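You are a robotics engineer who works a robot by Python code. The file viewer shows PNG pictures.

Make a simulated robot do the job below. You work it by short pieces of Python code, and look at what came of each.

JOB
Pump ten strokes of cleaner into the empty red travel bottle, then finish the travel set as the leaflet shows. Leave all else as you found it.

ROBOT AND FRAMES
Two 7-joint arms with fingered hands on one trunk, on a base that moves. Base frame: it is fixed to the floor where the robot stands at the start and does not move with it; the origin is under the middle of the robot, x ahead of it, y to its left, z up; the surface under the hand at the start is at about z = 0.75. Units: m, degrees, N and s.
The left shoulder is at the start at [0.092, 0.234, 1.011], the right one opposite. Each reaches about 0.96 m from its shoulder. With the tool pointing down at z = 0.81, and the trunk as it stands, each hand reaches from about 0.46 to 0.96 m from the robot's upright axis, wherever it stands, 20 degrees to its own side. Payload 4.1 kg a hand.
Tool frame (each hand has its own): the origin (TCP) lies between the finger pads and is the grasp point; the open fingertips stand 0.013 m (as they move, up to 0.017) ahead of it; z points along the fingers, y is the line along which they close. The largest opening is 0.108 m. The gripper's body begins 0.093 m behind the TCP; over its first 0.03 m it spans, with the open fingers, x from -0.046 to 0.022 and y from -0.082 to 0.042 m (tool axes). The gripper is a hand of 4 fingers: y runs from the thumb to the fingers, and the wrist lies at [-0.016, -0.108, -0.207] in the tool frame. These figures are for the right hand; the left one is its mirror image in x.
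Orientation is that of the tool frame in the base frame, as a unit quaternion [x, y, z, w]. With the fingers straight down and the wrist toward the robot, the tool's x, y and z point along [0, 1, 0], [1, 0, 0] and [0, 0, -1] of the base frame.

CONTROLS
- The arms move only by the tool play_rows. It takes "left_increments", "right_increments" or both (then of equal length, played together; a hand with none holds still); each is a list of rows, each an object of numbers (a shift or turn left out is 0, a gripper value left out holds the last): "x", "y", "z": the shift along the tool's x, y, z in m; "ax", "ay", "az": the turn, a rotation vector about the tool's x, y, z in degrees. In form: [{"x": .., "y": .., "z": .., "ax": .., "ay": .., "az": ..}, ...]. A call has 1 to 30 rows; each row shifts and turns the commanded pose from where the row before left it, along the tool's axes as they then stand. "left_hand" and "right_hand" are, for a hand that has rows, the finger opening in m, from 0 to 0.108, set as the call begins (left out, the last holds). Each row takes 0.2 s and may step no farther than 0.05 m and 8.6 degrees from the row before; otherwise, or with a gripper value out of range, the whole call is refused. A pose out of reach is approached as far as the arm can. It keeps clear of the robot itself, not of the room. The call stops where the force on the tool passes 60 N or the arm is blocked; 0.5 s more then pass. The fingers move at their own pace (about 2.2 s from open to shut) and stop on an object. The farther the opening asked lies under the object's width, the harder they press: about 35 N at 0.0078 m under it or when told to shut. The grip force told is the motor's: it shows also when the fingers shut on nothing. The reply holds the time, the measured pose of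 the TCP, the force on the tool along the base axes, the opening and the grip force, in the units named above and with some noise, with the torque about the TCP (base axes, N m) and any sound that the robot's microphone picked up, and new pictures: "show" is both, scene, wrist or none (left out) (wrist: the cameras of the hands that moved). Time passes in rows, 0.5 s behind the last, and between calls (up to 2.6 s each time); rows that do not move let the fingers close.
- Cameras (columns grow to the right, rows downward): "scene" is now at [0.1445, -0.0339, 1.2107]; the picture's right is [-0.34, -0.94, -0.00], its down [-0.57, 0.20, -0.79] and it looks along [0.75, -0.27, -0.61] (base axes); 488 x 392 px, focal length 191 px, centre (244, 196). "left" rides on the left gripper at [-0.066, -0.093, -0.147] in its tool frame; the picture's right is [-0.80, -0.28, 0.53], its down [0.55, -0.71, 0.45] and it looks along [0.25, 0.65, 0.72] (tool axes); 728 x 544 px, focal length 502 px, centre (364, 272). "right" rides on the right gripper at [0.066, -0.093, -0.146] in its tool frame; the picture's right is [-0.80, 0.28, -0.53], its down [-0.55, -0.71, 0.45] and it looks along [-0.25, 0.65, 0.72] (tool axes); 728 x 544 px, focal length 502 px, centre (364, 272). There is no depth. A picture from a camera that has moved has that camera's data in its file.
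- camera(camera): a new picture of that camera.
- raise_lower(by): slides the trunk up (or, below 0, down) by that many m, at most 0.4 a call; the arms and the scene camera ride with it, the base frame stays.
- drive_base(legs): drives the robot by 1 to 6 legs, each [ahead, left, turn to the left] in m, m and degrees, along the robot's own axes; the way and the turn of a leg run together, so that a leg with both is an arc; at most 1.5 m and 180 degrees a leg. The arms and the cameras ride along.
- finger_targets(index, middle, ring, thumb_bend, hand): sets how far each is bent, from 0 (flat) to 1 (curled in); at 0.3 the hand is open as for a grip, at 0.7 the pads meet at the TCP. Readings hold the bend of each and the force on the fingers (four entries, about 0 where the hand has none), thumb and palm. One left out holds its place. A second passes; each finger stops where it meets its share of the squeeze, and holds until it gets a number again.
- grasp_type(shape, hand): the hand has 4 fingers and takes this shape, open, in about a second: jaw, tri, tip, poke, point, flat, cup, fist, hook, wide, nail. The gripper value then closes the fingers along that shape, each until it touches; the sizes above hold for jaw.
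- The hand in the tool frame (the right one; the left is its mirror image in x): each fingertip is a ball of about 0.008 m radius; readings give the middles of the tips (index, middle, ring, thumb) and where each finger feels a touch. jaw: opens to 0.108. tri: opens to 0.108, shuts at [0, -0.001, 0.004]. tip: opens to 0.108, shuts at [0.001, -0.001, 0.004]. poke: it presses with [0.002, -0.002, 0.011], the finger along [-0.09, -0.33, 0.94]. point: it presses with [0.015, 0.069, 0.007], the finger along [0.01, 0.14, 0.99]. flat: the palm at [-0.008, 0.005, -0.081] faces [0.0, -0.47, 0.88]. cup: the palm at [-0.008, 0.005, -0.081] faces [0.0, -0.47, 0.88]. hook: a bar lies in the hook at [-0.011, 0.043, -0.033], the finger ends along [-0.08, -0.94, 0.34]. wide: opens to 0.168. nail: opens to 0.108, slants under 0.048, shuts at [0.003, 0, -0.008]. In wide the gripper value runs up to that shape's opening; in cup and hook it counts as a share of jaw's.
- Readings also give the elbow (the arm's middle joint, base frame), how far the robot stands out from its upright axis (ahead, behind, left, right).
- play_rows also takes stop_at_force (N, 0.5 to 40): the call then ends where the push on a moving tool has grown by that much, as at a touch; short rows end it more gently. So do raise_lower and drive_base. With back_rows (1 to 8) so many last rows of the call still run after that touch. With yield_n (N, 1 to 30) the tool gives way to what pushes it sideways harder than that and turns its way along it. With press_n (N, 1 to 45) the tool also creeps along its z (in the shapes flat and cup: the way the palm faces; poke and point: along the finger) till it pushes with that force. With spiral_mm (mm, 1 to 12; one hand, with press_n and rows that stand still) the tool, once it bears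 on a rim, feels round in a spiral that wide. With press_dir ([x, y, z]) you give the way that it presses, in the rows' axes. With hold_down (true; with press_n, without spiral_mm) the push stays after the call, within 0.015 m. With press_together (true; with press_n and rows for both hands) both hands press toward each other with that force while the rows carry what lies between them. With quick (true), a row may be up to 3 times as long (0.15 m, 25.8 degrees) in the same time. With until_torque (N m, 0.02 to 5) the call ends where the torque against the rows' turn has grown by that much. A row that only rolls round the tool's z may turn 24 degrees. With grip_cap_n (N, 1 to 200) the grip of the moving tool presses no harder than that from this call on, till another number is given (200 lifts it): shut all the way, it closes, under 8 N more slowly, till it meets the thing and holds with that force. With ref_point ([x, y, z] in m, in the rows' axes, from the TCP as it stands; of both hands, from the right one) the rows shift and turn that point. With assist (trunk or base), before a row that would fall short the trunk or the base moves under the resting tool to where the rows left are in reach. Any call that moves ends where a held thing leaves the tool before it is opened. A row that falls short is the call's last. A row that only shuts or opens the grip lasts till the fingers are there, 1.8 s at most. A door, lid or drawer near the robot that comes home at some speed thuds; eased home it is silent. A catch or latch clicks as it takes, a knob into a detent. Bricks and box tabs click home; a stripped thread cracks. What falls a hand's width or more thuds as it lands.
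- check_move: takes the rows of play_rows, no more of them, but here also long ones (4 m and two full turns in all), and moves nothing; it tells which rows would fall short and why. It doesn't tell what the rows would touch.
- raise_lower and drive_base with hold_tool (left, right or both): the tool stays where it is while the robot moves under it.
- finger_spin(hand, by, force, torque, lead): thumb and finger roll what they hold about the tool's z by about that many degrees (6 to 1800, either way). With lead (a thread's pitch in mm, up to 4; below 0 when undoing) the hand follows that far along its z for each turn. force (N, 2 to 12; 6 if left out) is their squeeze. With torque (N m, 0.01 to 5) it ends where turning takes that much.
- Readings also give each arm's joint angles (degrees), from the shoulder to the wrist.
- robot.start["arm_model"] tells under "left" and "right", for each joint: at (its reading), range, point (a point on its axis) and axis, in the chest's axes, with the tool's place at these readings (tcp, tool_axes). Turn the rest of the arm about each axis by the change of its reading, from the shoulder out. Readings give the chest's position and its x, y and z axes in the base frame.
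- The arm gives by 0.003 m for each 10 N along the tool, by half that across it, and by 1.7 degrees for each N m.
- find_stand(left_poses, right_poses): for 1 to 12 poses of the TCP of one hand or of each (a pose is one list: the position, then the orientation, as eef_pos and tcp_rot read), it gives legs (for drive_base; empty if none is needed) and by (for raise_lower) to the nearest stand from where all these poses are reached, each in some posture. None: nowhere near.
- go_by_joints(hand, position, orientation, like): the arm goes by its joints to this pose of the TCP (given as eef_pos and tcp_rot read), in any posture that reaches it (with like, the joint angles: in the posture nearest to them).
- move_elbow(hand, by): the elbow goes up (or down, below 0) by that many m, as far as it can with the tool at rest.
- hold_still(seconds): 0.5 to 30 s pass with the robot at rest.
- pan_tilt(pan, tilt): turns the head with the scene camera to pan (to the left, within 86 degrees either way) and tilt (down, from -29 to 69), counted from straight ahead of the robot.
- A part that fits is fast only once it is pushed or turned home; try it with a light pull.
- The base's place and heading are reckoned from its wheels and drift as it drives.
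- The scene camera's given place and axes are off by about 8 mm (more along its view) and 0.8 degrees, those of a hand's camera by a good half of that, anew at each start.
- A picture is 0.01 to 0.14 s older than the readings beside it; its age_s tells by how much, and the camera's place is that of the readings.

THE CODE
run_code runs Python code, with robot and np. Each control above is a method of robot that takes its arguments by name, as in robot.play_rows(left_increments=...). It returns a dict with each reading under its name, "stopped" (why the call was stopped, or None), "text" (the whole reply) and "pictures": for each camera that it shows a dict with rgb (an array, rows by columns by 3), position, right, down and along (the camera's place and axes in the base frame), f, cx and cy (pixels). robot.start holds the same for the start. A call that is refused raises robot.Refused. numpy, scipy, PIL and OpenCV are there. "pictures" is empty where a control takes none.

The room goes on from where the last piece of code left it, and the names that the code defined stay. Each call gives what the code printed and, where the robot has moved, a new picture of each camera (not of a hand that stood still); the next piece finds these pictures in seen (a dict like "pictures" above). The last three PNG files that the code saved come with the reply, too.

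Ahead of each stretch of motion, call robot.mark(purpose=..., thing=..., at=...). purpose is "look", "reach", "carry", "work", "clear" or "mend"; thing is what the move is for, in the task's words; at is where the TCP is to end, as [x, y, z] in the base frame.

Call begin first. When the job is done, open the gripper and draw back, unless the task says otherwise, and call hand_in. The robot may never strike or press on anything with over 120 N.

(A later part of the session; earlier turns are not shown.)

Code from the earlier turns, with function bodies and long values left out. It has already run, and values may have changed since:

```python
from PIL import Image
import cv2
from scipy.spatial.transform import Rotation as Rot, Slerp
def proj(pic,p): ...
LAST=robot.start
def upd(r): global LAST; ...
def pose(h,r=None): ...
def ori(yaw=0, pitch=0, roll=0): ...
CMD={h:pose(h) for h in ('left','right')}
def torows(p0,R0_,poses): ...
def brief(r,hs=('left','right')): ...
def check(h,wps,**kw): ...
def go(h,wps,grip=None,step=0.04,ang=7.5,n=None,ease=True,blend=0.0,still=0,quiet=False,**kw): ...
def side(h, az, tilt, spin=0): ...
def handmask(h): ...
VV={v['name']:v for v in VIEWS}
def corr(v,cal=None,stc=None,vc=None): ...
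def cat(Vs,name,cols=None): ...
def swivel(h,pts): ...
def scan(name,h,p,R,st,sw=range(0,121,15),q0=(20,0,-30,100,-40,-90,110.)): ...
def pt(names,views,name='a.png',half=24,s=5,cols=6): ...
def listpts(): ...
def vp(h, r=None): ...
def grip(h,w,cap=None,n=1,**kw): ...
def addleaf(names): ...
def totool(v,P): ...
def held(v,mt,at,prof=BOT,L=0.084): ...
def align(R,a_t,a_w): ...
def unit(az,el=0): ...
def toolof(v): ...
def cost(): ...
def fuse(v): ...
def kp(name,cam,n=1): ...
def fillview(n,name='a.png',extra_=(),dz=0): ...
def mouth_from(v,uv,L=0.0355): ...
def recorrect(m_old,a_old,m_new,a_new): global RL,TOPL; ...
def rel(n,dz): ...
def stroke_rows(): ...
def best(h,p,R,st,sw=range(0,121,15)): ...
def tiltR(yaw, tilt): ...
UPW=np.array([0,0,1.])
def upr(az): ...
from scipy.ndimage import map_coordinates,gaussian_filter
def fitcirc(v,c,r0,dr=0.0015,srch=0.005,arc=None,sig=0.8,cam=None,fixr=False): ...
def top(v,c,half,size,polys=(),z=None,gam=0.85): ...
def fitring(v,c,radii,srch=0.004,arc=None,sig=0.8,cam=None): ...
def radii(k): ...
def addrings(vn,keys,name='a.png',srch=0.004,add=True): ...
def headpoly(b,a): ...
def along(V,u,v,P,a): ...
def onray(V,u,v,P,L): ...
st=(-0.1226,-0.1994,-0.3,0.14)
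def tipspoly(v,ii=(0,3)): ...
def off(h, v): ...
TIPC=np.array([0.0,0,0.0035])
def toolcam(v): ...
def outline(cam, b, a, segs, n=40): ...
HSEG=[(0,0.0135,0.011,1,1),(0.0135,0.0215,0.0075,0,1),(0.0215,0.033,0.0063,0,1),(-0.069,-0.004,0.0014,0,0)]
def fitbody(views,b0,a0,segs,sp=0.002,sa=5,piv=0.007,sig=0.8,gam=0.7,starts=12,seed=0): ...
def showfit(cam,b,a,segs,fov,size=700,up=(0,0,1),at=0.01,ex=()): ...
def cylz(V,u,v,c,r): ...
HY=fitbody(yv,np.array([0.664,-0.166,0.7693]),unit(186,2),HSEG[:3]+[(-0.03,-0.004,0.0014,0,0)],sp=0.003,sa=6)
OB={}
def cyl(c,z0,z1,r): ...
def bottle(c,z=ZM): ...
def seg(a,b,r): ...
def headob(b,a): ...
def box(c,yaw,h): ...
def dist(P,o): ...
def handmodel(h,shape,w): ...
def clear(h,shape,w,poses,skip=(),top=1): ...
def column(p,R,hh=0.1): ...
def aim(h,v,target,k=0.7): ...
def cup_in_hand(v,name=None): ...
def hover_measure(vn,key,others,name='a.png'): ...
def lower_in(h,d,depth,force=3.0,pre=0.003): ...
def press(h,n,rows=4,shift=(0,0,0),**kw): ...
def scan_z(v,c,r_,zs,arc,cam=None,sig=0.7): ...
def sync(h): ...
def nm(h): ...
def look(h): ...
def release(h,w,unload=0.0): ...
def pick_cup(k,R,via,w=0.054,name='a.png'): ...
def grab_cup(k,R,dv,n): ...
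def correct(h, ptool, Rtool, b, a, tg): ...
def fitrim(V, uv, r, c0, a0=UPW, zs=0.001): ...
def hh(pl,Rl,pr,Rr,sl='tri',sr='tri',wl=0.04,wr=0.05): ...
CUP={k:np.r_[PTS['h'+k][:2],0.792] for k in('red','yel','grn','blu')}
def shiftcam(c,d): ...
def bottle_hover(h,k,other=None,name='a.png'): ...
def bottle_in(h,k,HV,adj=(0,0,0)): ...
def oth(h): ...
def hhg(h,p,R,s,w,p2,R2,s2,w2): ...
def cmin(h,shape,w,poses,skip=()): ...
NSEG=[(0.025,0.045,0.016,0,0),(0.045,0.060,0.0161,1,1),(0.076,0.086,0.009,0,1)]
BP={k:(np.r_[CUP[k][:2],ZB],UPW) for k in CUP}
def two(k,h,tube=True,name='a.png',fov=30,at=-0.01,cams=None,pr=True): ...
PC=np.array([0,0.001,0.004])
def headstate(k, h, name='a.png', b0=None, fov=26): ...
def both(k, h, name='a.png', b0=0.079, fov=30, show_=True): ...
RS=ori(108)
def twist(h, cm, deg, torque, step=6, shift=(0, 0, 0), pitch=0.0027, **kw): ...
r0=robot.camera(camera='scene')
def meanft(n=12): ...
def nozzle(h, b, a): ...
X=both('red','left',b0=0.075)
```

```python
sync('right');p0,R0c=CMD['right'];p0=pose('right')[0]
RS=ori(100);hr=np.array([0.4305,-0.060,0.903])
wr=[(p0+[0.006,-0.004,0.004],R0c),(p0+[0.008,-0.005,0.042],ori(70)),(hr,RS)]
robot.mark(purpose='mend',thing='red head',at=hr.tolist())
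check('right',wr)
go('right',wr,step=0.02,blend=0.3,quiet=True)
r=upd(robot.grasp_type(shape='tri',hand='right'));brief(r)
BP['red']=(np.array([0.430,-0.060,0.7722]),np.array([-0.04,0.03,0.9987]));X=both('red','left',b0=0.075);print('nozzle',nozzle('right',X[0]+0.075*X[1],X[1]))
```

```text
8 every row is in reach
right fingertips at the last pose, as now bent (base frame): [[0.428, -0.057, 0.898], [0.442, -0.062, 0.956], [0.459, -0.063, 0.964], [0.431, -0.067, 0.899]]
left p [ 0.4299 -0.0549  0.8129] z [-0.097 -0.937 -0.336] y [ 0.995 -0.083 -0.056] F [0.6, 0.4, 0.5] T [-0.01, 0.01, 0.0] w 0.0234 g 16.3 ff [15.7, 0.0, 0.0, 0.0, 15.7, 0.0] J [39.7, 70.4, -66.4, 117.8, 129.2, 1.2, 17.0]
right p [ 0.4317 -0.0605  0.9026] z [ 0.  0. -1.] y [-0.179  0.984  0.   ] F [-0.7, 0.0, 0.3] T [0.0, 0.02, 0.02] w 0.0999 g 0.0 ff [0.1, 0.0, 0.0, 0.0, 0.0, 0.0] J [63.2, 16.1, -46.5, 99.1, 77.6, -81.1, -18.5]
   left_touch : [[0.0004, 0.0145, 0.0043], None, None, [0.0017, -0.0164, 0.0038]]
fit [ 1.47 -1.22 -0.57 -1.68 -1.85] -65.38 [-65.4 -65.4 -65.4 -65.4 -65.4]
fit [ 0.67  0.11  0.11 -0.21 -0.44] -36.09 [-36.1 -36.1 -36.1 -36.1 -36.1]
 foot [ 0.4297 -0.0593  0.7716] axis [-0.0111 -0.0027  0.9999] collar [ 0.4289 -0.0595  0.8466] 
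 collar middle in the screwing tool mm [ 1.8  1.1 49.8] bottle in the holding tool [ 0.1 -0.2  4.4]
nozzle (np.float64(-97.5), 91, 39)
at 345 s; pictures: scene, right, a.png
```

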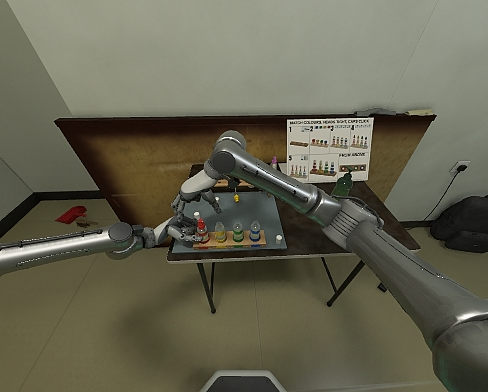

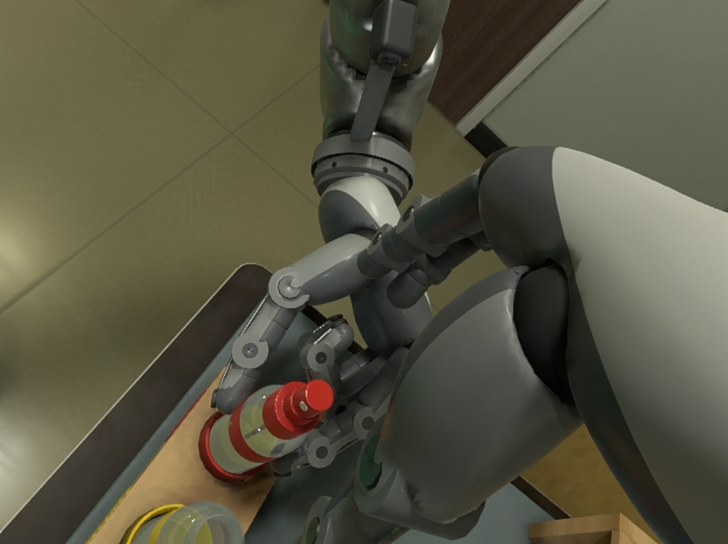

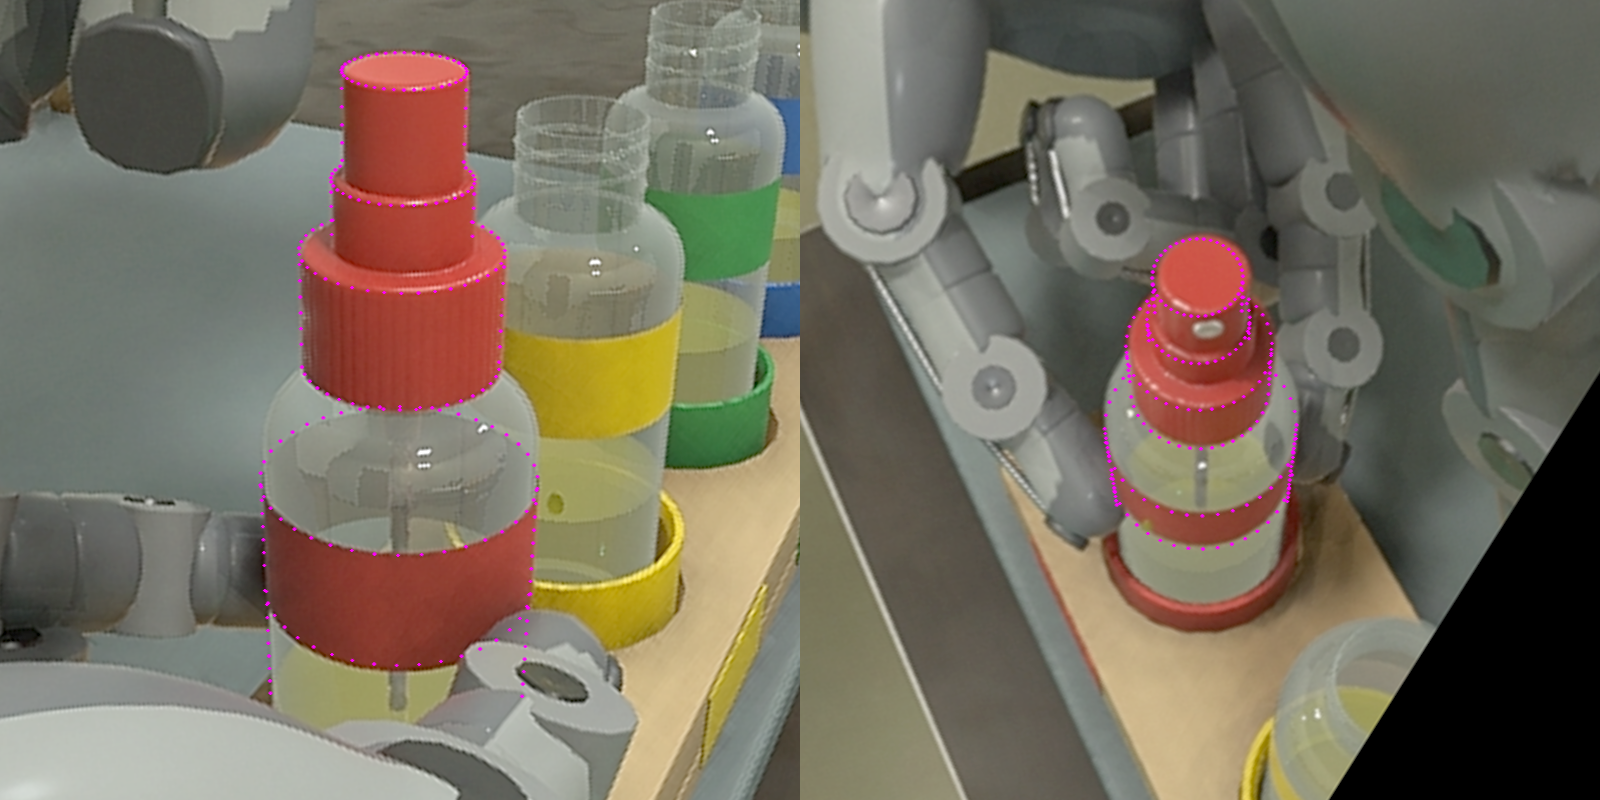

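```python
bb,ab,cm,ps,Rs=X
d=Rs.apply(cm-np.array([0,-0.0003,0.0045]))
robot.mark(purpose='work',thing='red head',at=(ps+d).tolist())
p0=CMD['right'][0]
go('right',[(p0+[d[0],d[1],-0.012],RS),(p0+d,RS)],n=8,grip=0.034,quiet=True)
X=both('red','left',b0=0.075)
```

```text
fit [-0.22 -0.14  0.05 -0.38 -0.4 ] -53.84 [-53.8 -53.8 -53.8 -53.8 -53.8]
fit [ 0.09  0.02  0.02 -0.14  0.17] -35.3 [-35.3 -35.3 -35.3 -35.3 -35.3]
 foot [ 0.4291 -0.059   0.7716] axis [-0.0049 -0.01    0.9999] collar [ 0.4288 -0.0597  0.8466] 
 collar middle in the screwing tool mm [-0.2 -1.1  4.2] bottle in the holding tool [ 0.1 -0.6  4.5]
at 347 s; pictures: scene, right, a.png
```

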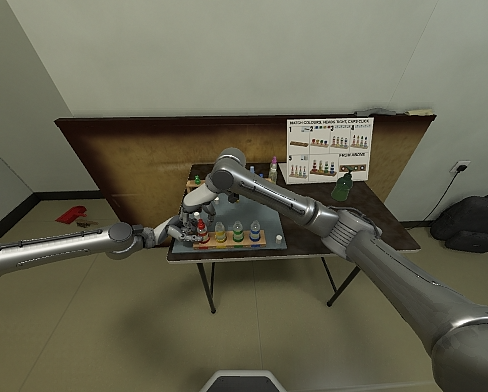

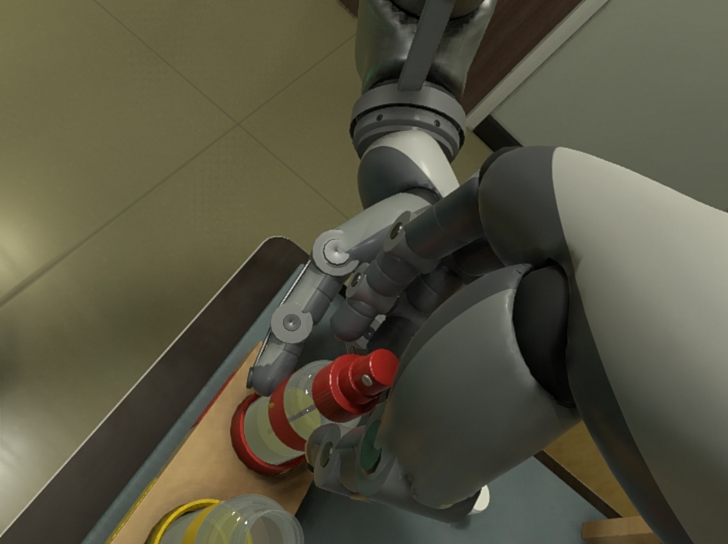

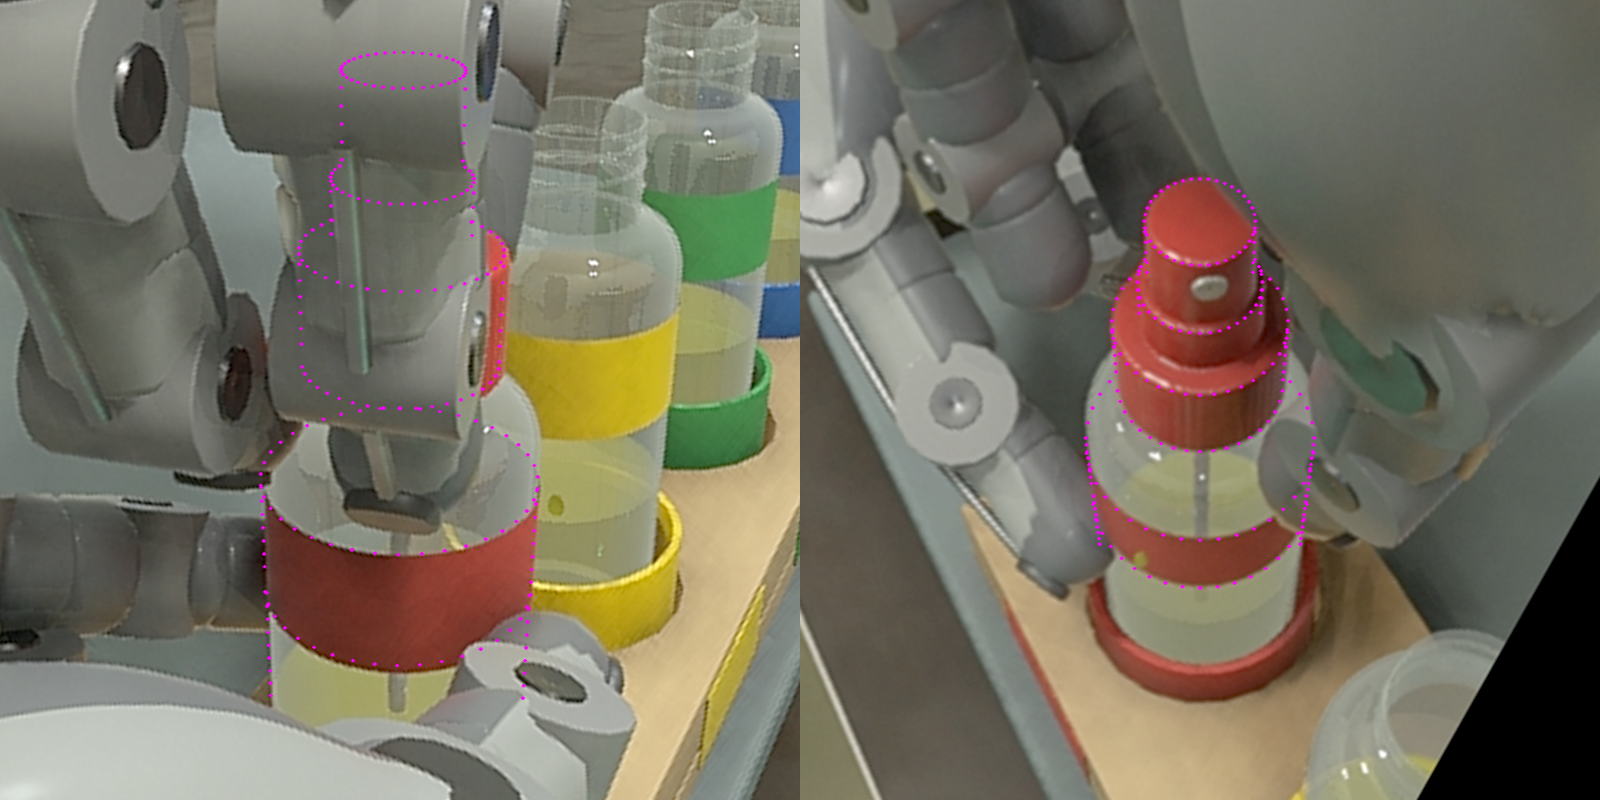

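```python
r=upd(robot.play_rows(left_increments=[dict(x=0.)]*2,right_increments=[dict(x=0.)]*2,left_hand=0.0,right_hand=0.0,grip_cap_n=24));brief(r);print(r['right_fingertips'],r['left_fingertips'])
def pinchc(h):
    T=[t for t in LAST[h+'_touch'] if t is not None and not isinstance(t,str)];T=np.array(T,float)
    if len(T)==2:return T.mean(0)
    A=2*(T[1:,:2]-T[0,:2]);b_=(T[1:,:2]**2).sum(1)-(T[0,:2]**2).sum();c=np.linalg.lstsq(A,b_,rcond=None)[0];return np.r_[c,T[:,2].mean()]
print(pinchc('right'))
X=both('red','left',b0=0.075,show_=False);print('nozzle',nozzle('right',X[0]+0.075*X[1],X[1]))
cm=X[2].copy()
r=twist('right',cm,60,0.15,step=4)
print(LAST['right_fingertips'],LAST['left_fingertips'])
X=both('red','left',b0=0.075);print('nozzle',nozzle('right',X[0]+0.075*X[1],X[1]))
```

```text
left p [ 0.4299 -0.0548  0.8129] z [-0.095 -0.937 -0.335] y [ 0.995 -0.082 -0.055] F [0.3, -0.3, 0.3] T [-0.03, -0.01, 0.03] w 0.0217 g 24.2 ff [22.7, 0.1, 0.1, 0.0, 22.5, 0.1] J [39.7, 70.4, -66.4, 117.9, 129.2, 1.2, 17.0]
right p [ 0.4277 -0.0581  0.8565] z [ 0.  0. -1.] y [-0.177  0.984  0.   ] F [-0.2, 0.5, -0.8] T [-0.01, -0.01, -0.02] w 0.0116 g 20.3 ff [9.5, 10.1, 0.0, 0.0, 17.7, 0.1] J [59.6, 15.4, -49.4, 98.1, 74.5, -78.2, -20.8]
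   left_mean force : [-0.11, -0.06, -0.07]
   left_touch : [[0.0, 0.0143, 0.0038], None, None, [0.0014, -0.0164, 0.0033]]
   right_mean force : [-0.04, -0.01, 0.11]
   right_touch : [[0.0052, 0.0081, 0.0048], [-0.0071, 0.0101, 0.0036], None, [-0.0012, -0.0109, 0.0025]]
   left joints allow a turn about the tool's z of : [190.0, -180.0]
   right joints allow a turn about the tool's z of : [110.0, -160.0]
[[0.0101, 0.012, 0.0047], [-0.0101, 0.0131, 0.0037], [-0.026, -0.0075, -0.0678], [0.0005, -0.016, 0.0033]] [[-0.0002, 0.0185, 0.0047], [0.0093, -0.0023, -0.0635], [0.0266, -0.0039, -0.072], [0.0014, -0.0209, 0.0035]]
[-0.0024  0.0001  0.0036]
fit [0.28 0.93 0.02 2.38 0.13] -50.56 [-50.6 -50.6 -50.6 -50.6 -50.6]
fit [0.21 0.07 0.01 0.   0.  ] -29.02 [-29. -29. -29. -29. -29.]
 foot [ 0.4293 -0.0605  0.7717] axis [-0.003   0.0314  0.9995] collar [ 0.4291 -0.0582  0.8466] 
 collar middle in the screwing tool mm [-1.   0.8  4. ] bottle in the holding tool [ 0.1 -0.4  4.4]
nozzle (np.float64(-104.5), 57, 28)
STOPPED: stopped in row 5 (right hand): the torque grew by the amount asked; the commanded pose is now the measured one
left p [ 0.4297 -0.0548  0.8131] z [-0.105 -0.937 -0.333] y [ 0.994 -0.09  -0.059] F [0.7, 0.1, -0.5] T [-0.03, 0.05, -0.16] w 0.0217 g 23.7 ff [24.9, 0.1, 0.1, 0.0, 24.6, 0.1] J [38.9, 70.1, -65.2, 117.5, 128.8, -0.1, 17.1]
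right p [ 0.4279 -0.0575  0.8563] z [-0.006 -0.002 -1.   ] y [ 0.118  0.993 -0.002] F [-0.2, -1.1, -0.5] T [-0.03, 0.01, 0.14] w 0.0115 g 23.9 ff [13.5, 11.5, 0.1, 0.0, 21.2, 0.0] J [56.4, 15.7, -50.7, 104.0, 61.2, -77.0, -1.1]
   left_touch : [[-0.0001, 0.0151, 0.0044], None, None, [0.0009, -0.0158, 0.0029]]
   right_touch : [[0.0057, 0.0094, 0.0042], [-0.0073, 0.0093, 0.0044], None, [-0.0018, -0.01, 0.0033]]
   right joints allow a turn about the tool's z of : [90.0, -170.0]
   stopped in row 5 (right hand) : the torque grew by the amount asked; the commanded pose is now the measured one
 turned 16.8 []
[[0.0105, 0.0127, 0.0041], [-0.0101, 0.0131, 0.0037], [-0.028, -0.0037, -0.0703], [0.0005, -0.016, 0.0033]] [[-0.0003, 0.0193, 0.0051], [0.0093, -0.0023, -0.0635], [0.0266, -0.0039, -0.072], [0.0014, -0.0209, 0.0035]]
fit [-0.08 -0.28 -0.38  0.29 -0.57] -52.33 [-52.3 -52.3 -52.3 -52.3 -52.3]
fit [ 0.01  0.04 -0.06  0.14 -0.11] -27.82 [-27.8 -27.8 -27.8 -27.8 -27.8]
 foot [ 0.4286 -0.061   0.7713] axis [0.0075 0.0354 0.9993] collar [ 0.4292 -0.0584  0.8462] 
 collar middle in the screwing tool mm [-1.7  0.9  4. ] bottle in the holding tool [0.3 0.  4.7]
nozzle (np.float64(-117.5), 61, 29)
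at 351 s; pictures: scene, right, a.png
```

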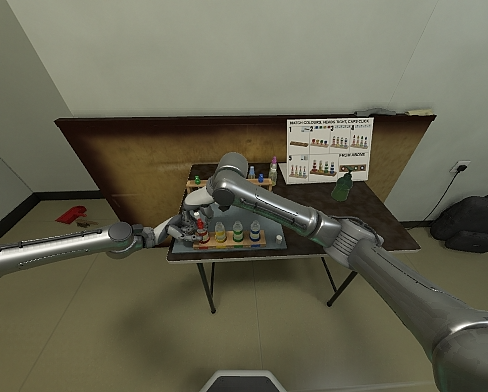

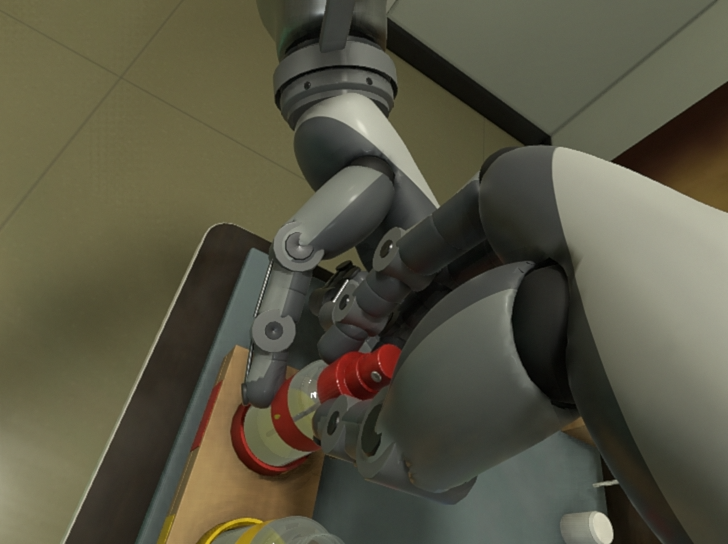

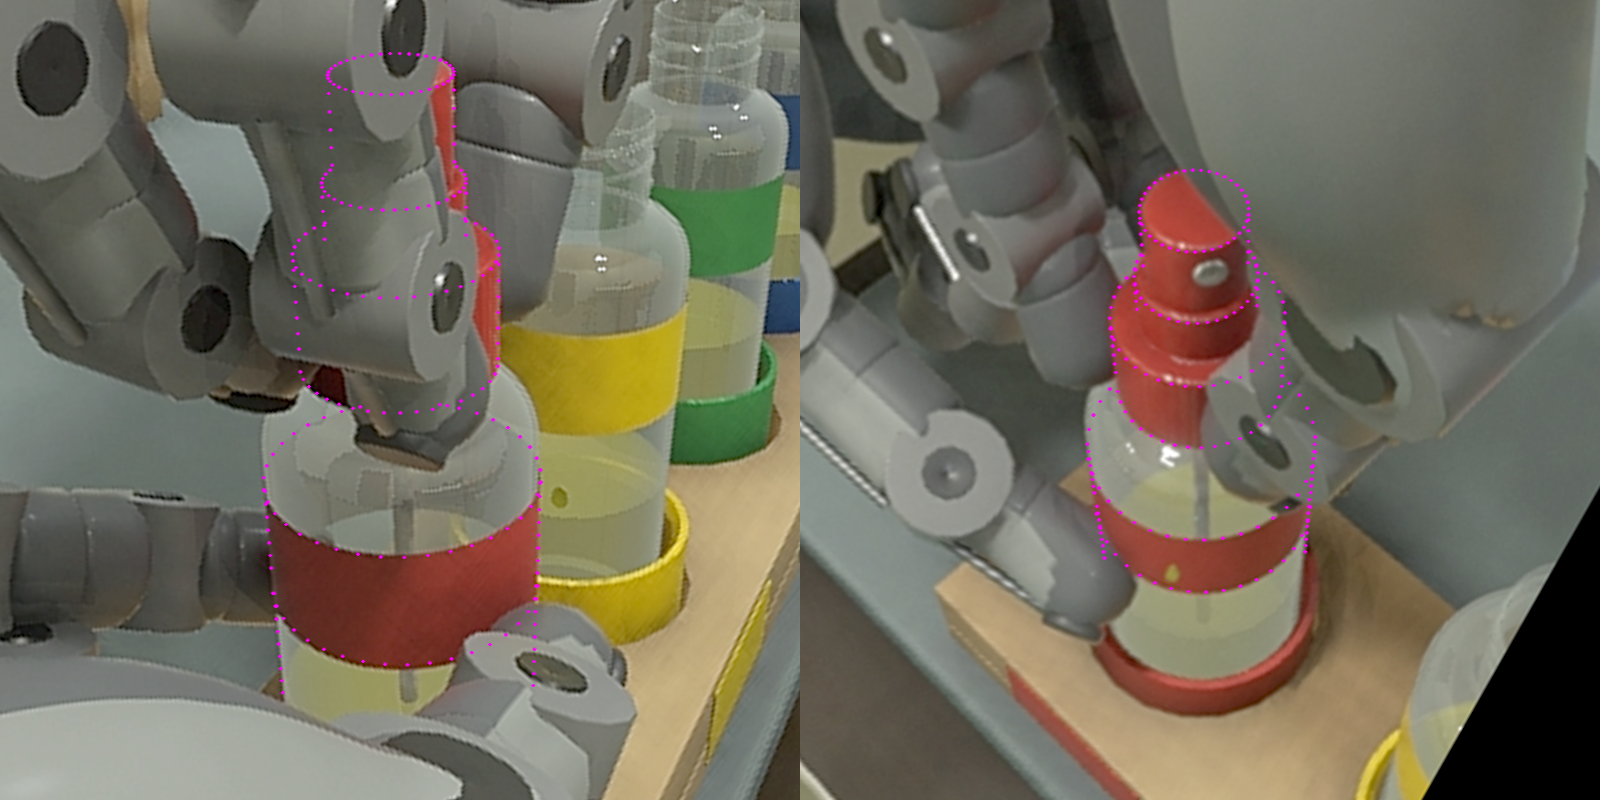

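```python
def dropaz(h,bb,a):
    c=corr(VV[look(h)],vc=np.zeros(6));im=gaussian_filter(c['rgb'].astype(float),(0.7,0.7,0));w=c['position']-bb;S=[]
    e1=np.cross([0,1,0],a);e1/=np.linalg.norm(e1);e2=np.cross(a,e1)
    for t in np.arange(-175,-100,1.):
        d=e1*np.cos(np.radians(t))+e2*np.sin(np.radians(t));q=proj(c,np.array([bb+a*hh_+d*0.0163 for hh_ in(0.049,0.0505,0.052)]))-.5
        S.append((map_coordinates(im[...,1],[q[:,1],q[:,0]],order=1).mean(),t))
    s=np.array(S);m=s[:,0].max();w_=np.clip(s[:,0]-(m+np.median(s[:,0]))/2,0,None);return round((w_*s[:,1]).sum()/w_.sum(),1),round(m),round(np.median(s[:,0]))
print('drop',dropaz('right',X[0],X[1]))
r=twist('right',X[2],16,0.12,step=3.2)
print(LAST['right_fingertips'],LAST['left_fingertips'])
X=both('red','left',b0=0.075);print('nozzle',nozzle('right',X[0]+0.075*X[1],X[1]),'drop',dropaz('right',X[0],X[1]))
```

```text
drop (np.float64(-147.1), 96, 34)
STOPPED: stopped in row 5 (right hand): the torque grew by the amount asked; the commanded pose is now the measured one
left p [ 0.4292 -0.0545  0.813 ] z [-0.117 -0.937 -0.33 ] y [ 0.993 -0.104 -0.056] F [0.6, 1.3, -1.3] T [-0.03, -0.01, -0.24] w 0.0212 g 24.0 ff [24.3, 0.0, 0.0, 0.0, 24.8, 0.0] J [37.9, 69.8, -63.7, 117.2, 128.3, -1.4, 17.2]
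right p [ 0.4282 -0.0587  0.8575] z [-0.004 -0.001 -1.   ] y [ 0.347  0.938 -0.003] F [-0.2, -1.3, 0.4] T [-0.03, 0.02, 0.21] w 0.0117 g 24.0 ff [13.3, 9.9, 0.0, 0.0, 22.2, 0.0] J [54.2, 14.7, -51.9, 107.4, 49.7, -79.2, 14.1]
   left_touch : [[0.0002, 0.015, 0.004], None, None, [0.0004, -0.0147, 0.003]]
   right_touch : [[0.0068, 0.0076, 0.0032], [-0.0067, 0.0086, 0.0045], None, [0.0009, -0.011, 0.0034]]
   right joints allow a turn about the tool's z of : [70.0, -190.0]
   stopped in row 5 (right hand) : the torque grew by the amount asked; the commanded pose is now the measured one
 turned 13.5 []
[[0.0105, 0.0127, 0.0041], [-0.0101, 0.0131, 0.0037], [-0.028, -0.0037, -0.0703], [0.0005, -0.016, 0.0033]] [[-0.0003, 0.0193, 0.0051], [0.0093, -0.0023, -0.0635], [0.0266, -0.0039, -0.072], [0.0009, -0.0214, 0.0019]]
fit [ 0.67 -0.27  0.55  0.47 -0.05] -52.59 [-52.6 -52.6 -52.6 -52.6 -52.6]
fit [ 0.55  0.12  0.02 -0.08 -0.28] -27.56 [-27.6 -27.6 -27.6 -27.6 -27.6]
 foot [ 0.4292 -0.0618  0.7719] axis [0.0093 0.0436 0.999 ] collar [ 0.4299 -0.0585  0.8468] 
 collar middle in the screwing tool mm [-1.9  1.1  4.7] bottle in the holding tool [0.1 0.8 5.1]
nozzle (np.float64(-112.9), 68, 30) drop (np.float64(-148.2), 83, 29)
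at 353 s; pictures: scene, right, a.png
```

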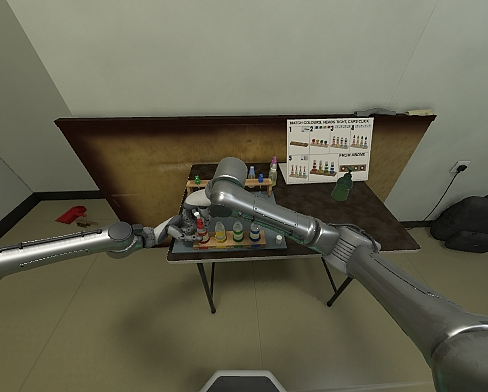

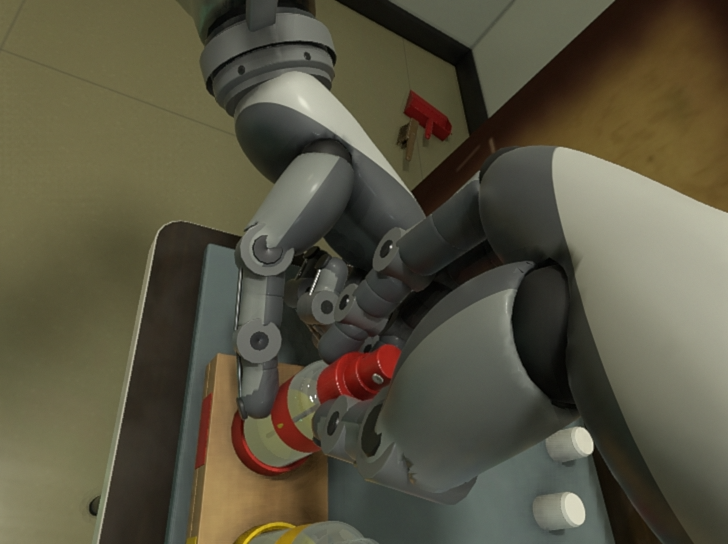

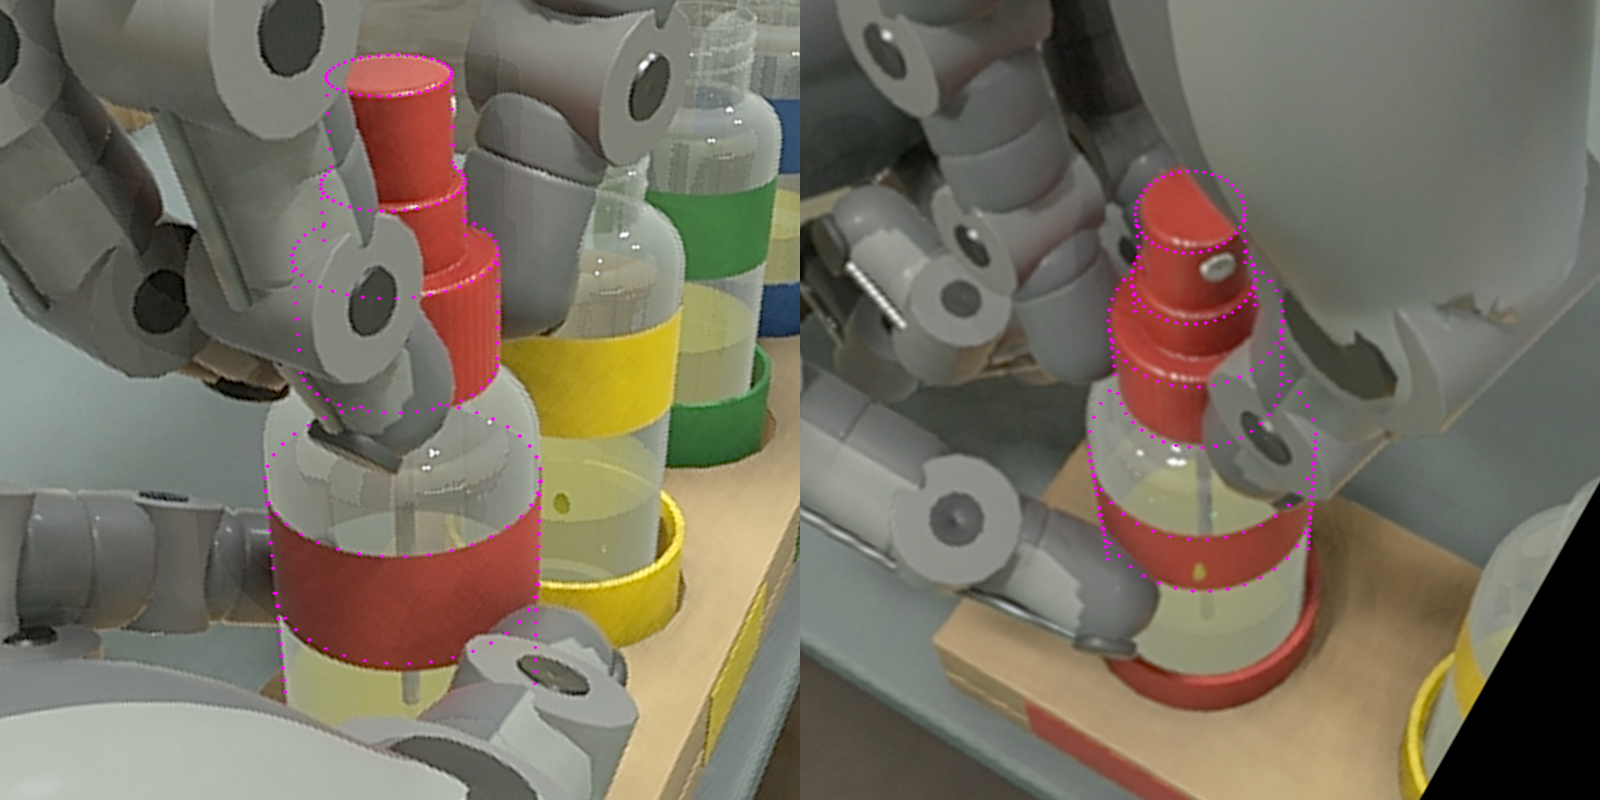

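```python
names=[k for k in VV if VV[k].get('cam')=='right']
sel=[];lastR=None
for k in names[::-1]:
    R_=VV[k]['tool'][1];y=np.degrees(np.arctan2(*R_.apply([0,1,0])[[1,0]]));z=VV[k]['tool'][0][2];key=(round(y/3),round(z*100),round(np.array(VV[k]['tips'])[0][1]*200) if 'tips' in VV[k] else 0)
    if key!=lastR: sel.append((k,round(y,1),round(z,3)));lastR=key
    if len(sel)>9:break
print(sel)
def angles(k,b0):
    c=corr(VV[k],vc=np.zeros(6));S=NSEG[:2]+[(h0+0.075,h1+0.075,r,lo,up) for h0,h1,r,lo,up in HSEG[:3]]
    bb,ab=fitbody([c],b0,UPW,S,sp=[0.0015,0.0015,0.0003],sa=2.5,piv=0.06,starts=6)
    e1=np.cross([0,1,0],ab);e1/=np.linalg.norm(e1);e2=np.cross(ab,e1);T=np.radians(np.arange(-200,-40,0.25));ims=[]
    for r_,hs in((0.0064,np.arange(0.108,0.098,-0.0001)),(0.0162,np.arange(0.056,0.046,-0.0001))):
        P=bb+hs[:,None,None]*ab+r_*(np.cos(T)[:,None]*e1+np.sin(T)[:,None]*e2)[None];q=proj(c,P)-.5
        ims.append(np.stack([map_coordinates(c['rgb'][...,j].astype(float),[q[...,1],q[...,0]],order=3) for j in range(3)],-1))
    im=np.clip(np.vstack(ims)*1.8,0,255).astype(np.uint8).copy()
    for t in range(-200,-40,10): cv2.line(im,((t+200)*4,95),((t+200)*4,105),(255,255,255),1);cv2.putText(im,str(-t),((t+200)*4-12,120),0,0.35,(255,255,255))
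    cv2.putText(im,k,(5,15),0,0.5,(255,255,255));return im
Image.fromarray(np.vstack([angles(k,np.array([0.4292,-0.060,0.7718])) for k,_,_ in sel[:5][::-1]])).save('a.png')
```

```text
[('R134', np.float64(69.7), np.float64(0.858)), ('R130', np.float64(83.2), np.float64(0.857)), ('R126', np.float64(100.2), np.float64(0.857)), ('R123', np.float64(100.3), np.float64(0.858)), ('R121', np.float64(100.3), np.float64(0.903)), ('R118', np.float64(53.4), np.float64(0.861)), ('R115', np.float64(93.2), np.float64(0.858)), ('R112', np.float64(107.9), np.float64(0.858)), ('R108', np.float64(103.9), np.float64(0.859)), ('R104', np.float64(90.1), np.float64(0.863))]
fit [ 0.26  0.88  0.06 -0.72 -0.  ] -36.72 [-36.7 -36.7 -36.7 -36.7 -36.7]
fit [-0.13  0.51  0.01 -0.91  0.57] -33.75 [-33.7 -33.7 -33.7 -33.7 -33.7]
fit [0.11 1.44 0.01 1.59 0.4 ] -30.86 [-30.9 -30.9 -30.9 -30.9 -30.9]
fit [-0.36  0.92  0.    1.87 -0.28] -28.4 [-28.4 -28.4 -28.4 -28.4 -28.4]
fit [ 0.85  0.92  0.01  2.45 -0.84] -27.48 [-27.5 -27.5 -27.5 -27.5 -27.5]
at 353 s; pictures: a.png
```

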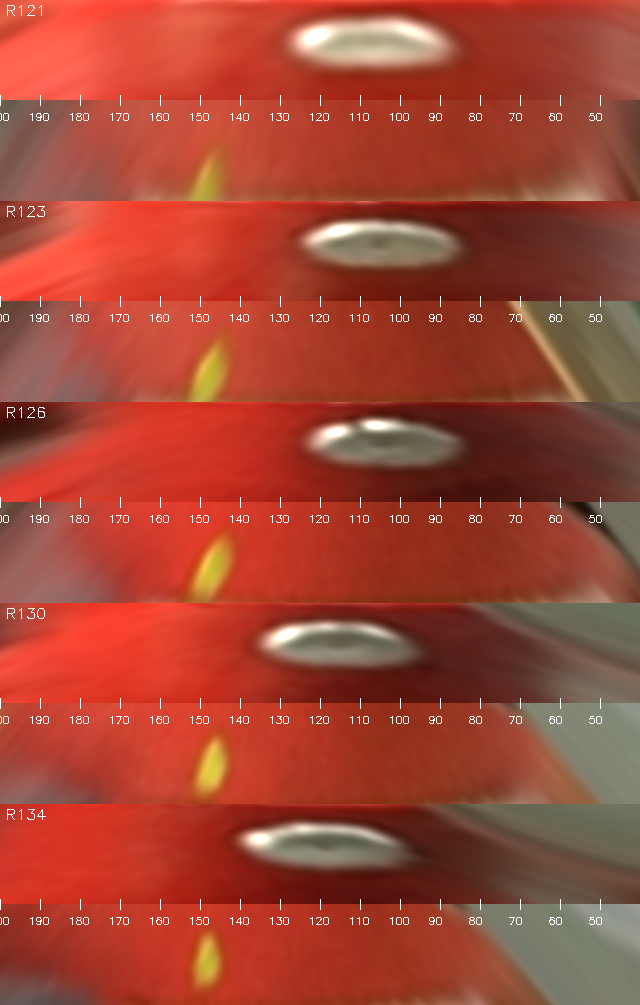

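```python
p0,R0c=CMD['right']
robot.mark(purpose='clear',thing='red head',at=(p0+[0,0,0.045]).tolist())
release('right',0.036,0.0)
nA=look('right')
go('right',[(p0+[0,0,0.045],R0c)],step=0.02)
nB=look('right')
Image.fromarray(np.vstack([angles(k,np.array([0.4292,-0.060,0.7718])) for k in('R134',nA,nB)])).save('b.png')
b,a=headstate('red','left',b0=0.075)
```

```text
right p [ 0.4281 -0.0573  0.904 ] z [-0.002  0.002 -1.   ] y [0.354 0.935 0.002] F [-0.3, 0.3, -0.8] T [0.0, 0.0, 0.05] w 0.035 g 0.0 ff [0.0, 0.0, 0.1, 0.0, 0.0, 0.0] J [58.0, 14.9, -48.9, 109.4, 52.9, -83.2, 16.8]
   left_touch : [[-0.0006, 0.014, 0.0032], None, None, [0.0014, -0.017, 0.0026]]
   right joints allow a turn about the tool's z of : [70.0, -190.0]
   err mm [-0.   0.9  1.5] deg [ 0.13  0.09 -0.45]
fit [ 0.85  0.92  0.01  2.45 -0.84] -27.48 [-27.5 -27.5 -27.5 -27.5 -27.5]
fit [ 0.49 -0.17 -0.   -0.09 -0.83] -31.3 [-31.3 -31.3 -31.3 -31.3 -31.3]
fit [-0.42  1.04  0.02  0.01  0.3 ] -34.81 [-34.8 -34.8 -34.8 -34.8 -34.8]
fit [-2.11  0.26 -0.37 -2.83  0.03] -29.1 [-29.1 -29.1 -29.1 -29.1 -29.1]
fit [-0.19  0.16 -0.03  0.18  0.56] -39.74 [-39.7 -39.7 -39.7 -39.7 -39.7]
 collar above the foot mm 74.96 off [-0.1  0.1  0. ] tilt 0.6 b [ 0.4275 -0.0594  0.8464]
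at 356 s; pictures: scene, right, b.png, a.png
```

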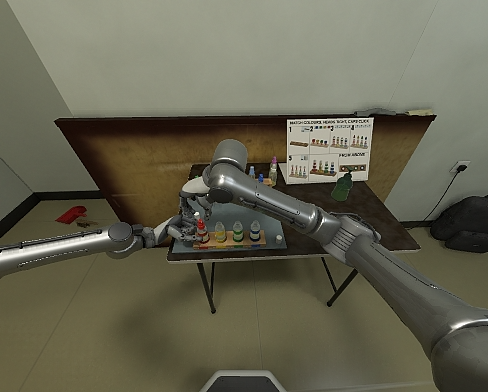

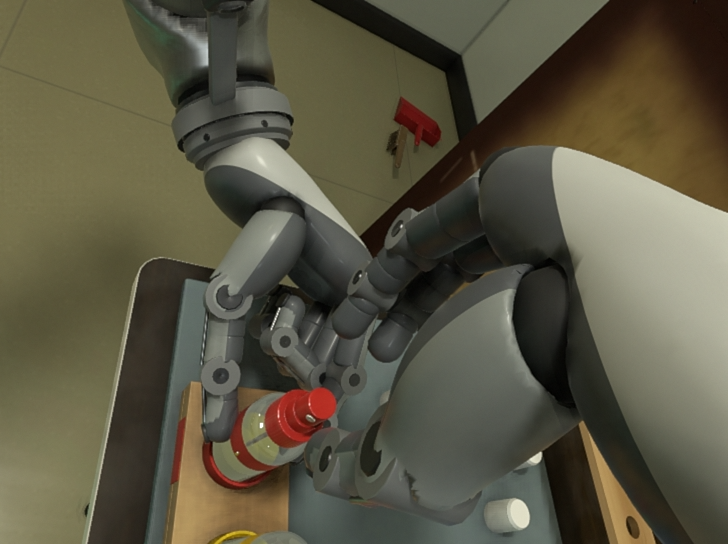

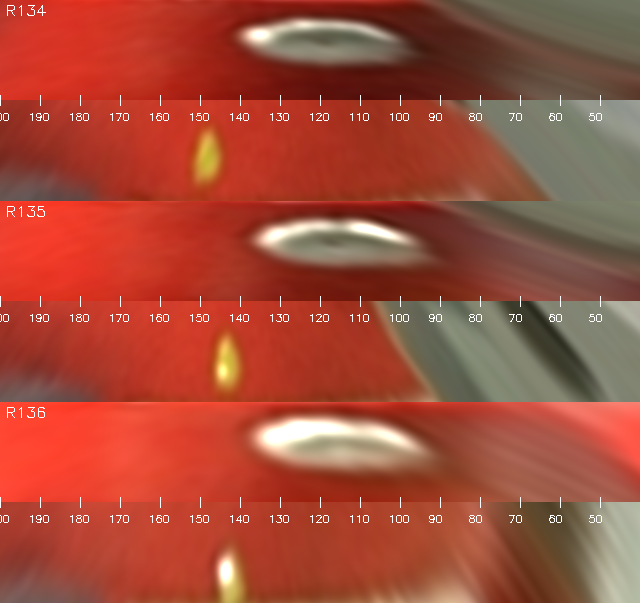

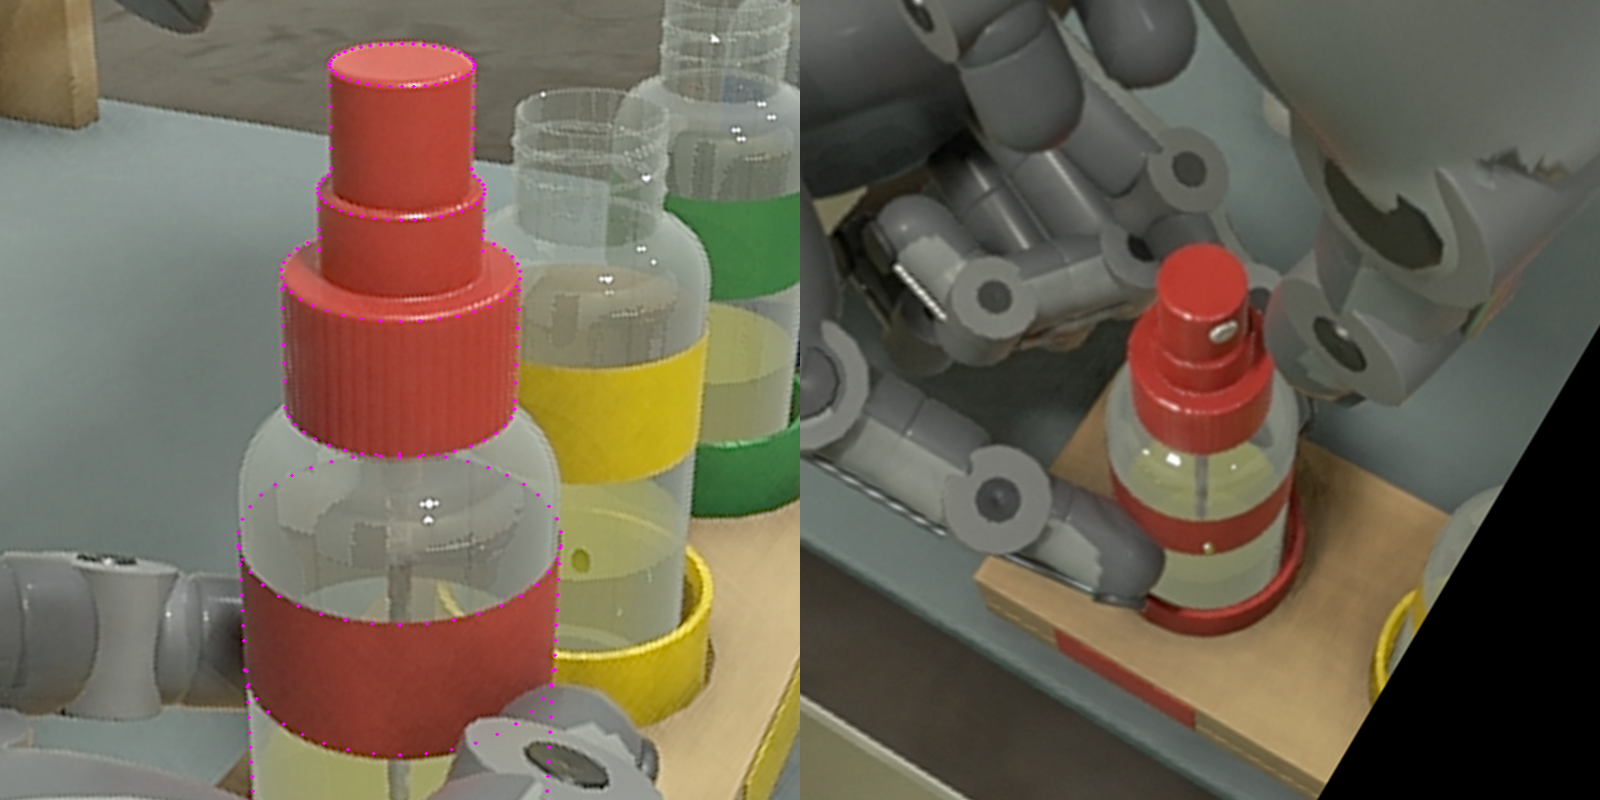

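```python
OB['Hred']=[cyl(CUP['red'],0.8468,0.8603,0.011),cyl(CUP['red'],0.8468,0.8798,0.0075)]
# yellow head from the latest pictures that saw it
for k in [k for k in VV if VV[k].get('cam') in('left','right')][-90:]:
    c_=corr(VV[k],vc=np.zeros(6));P=HY[0]+0.01*HY[1];q=proj(c_,np.array([P]))[0];d=P-c_['position']
    if d@c_['along']>0 and 20<q[0]<708 and 20<q[1]<524 and handmask(VV[k]['cam'])[int(q[1]),int(q[0])] and np.linalg.norm(d)<0.3: print(k,q.round(),round(np.linalg.norm(d),3),end=' | ')
```

```text
R63 [236. 148.] 0.287 |
at 356 s; pictures: none, as the robot has not moved
```

```python
cams=[corr(VV[k],vc=np.zeros(6)) for k in('R63','R61','L60','L62') if k in VV];print(len(cams))
b,a=fitbody(cams,HY[0],HY[1],HSEG,sp=[0.002,0.002,0.0005],sa=2,piv=0.007);print(b,a,b-HY[0]);HY=(b,a)
cat([showfit(c_,b,a,HSEG,14,400,at=0.0) for c_ in cams],'a.png')
OB['Hyel']=headob(b,a)
bY,aY=HY;azY=np.degrees(np.arctan2(aY[1],aY[0]))%360
for tilt in (45,50,55,60):
    R_=tiltR(azY-90,tilt);gp=bY+0.007*aY-R_.apply(TIPC);a_t=R_.inv().apply(aY)
    print(tilt,R_.apply([0,0,1]).round(2),a_t.round(2),clear('right','tip',0.034,[(gp-R_.apply([0,0,d]),R_) for d in(0,0.02,0.04)],skip=('Hyel',),top=4),best('right',gp,R_,st))
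    for az in (105,120,135,150):
        RU=align(side('right',az,90-tilt),a_t,UPW);t=np.r_[CUP['yel'][:2],0.8575]-RU.apply(TIPC)
        print('    ',az,clear('right','tip',0.036,[(t,RU)],skip=('byel',),top=2),best('right',t,RU,st),best('right',t+[0,0,0.09],RU,st),hh(np.r_[CUP['yel'][:2],0.812]-side('left',-5,70).apply(PC),side('left',-5,70),t,RU,'tip','tip',0.03,0.036))
```

```text
4
fit [ 0.23 -1.13 -0.54 -0.09 -1.22] -164.55 [-164.6 -164.6 -164.6 -164.6 -164.6]
[ 0.6616 -0.1668  0.7707] [-0.9908 -0.1351 -0.0044] [ 0.0002 -0.0011 -0.0007]
45 [ 0.7   0.1  -0.71] [ 0.71 -0.   -0.7 ] 2.3:mat/index 12.2:rack/ring 12.3:table/index 29.1:bblu/cam 54@90j2[0-90]
     105 2.1:bgrn/ring 39.3:bred/index 27@90j4[0-105] 23@105j4[0-105] (np.float64(20.1), 'thumb', 'thumb')
     120 12.2:bgrn/ring 33.1:bred/index 36@105j7[0-105] 27@105j4[0-105] (np.float64(18.1), 'thumb', 'thumb')
     135 15.4:bgrn/thumb 27.2:bred/index 40@45j4[0-120] 35@45j4[0-120] (np.float64(18.0), 'thumb', 'thumb')
     150 12.7:bgrn/thumb 21.6:Hred/index 51@75j4[0-120] 47@75j4[0-120] (np.float64(19.9), 'thumb', 'thumb')
50 [ 0.76  0.1  -0.64] [ 0.65 -0.   -0.76] 2.3:mat/index 12.3:table/index 15.7:rack/ring 21.7:bblu/cam 55@90j2[0-90]
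     105 5.4:bgrn/ring 39.3:bred/index 28@105j7[0-105] 21@105j4[0-120] (np.float64(20.1), 'thumb', 'thumb')
     120 14.2:bgrn/ring 33.1:bred/index 33@105j4[0-105] 26@30j4[0-105] (np.float64(18.3), 'thumb', 'thumb')
     135 17.6:bgrn/thumb 27.2:bred/index 38@45j4[0-120] 34@120j4[0-120] (np.float64(18.2), 'thumb', 'thumb')
     150 14.3:bgrn/thumb 21.6:Hred/index 48@90j4[0-120] 45@90j4[0-120] (np.float64(20.0), 'thumb', 'thumb')
55 [ 0.81  0.11 -0.57] [ 0.58 -0.   -0.82] 2.4:mat/index 12.4:table/index 15.6:holder/cam 19.2:rack/ring 54@90j2[0-120]
     105 9.1:bgrn/ring 39.4:bred/index 26@105j4[0-120] 21@120j7[0-120] (np.float64(20.2), 'thumb', 'thumb')
     120 16.6:bgrn/ring 33.1:bred/index 31@105j4[0-105] 30@120j4[0-120] (np.float64(18.4), 'thumb', 'thumb')
     135 19.6:bgrn/thumb 27.2:bred/index 36@45j4[0-120] 32@45j4[0-120] (np.float64(18.3), 'thumb', 'thumb')
     150 15.6:bgrn/thumb 21.7:Hred/index 45@105j5[0-120] 41@90j4[0-120] (np.float64(20.2), 'thumb', 'thumb')
60 [ 0.86  0.12 -0.5 ] [ 0.5  -0.   -0.86] 2.3:mat/cam 3.2:holder/cam 11.7:cap4/cam 12.3:table/cam 53@75j2[0-120]
     105 13.0:bgrn/ring 39.4:bred/index 26@15j6[0-120] 21@120j4[0-120] (np.float64(20.3), 'thumb', 'thumb')
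     120 19.5:bgrn/ring 33.2:bred/index 29@105j4[0-120] 26@120j4[0-120] (np.float64(18.5), 'thumb', 'thumb')
     135 21.6:bgrn/thumb 27.2:bred/index 34@45j4[0-120] 31@45j4[0-120] (np.float64(18.5), 'thumb', 'thumb')
     150 16.9:bgrn/thumb 21.7:Hred/index 42@60j4[0-120] 39@105j4[0-120] (np.float64(20.4), 'thumb', 'thumb')
at 356 s; pictures: a.png
```

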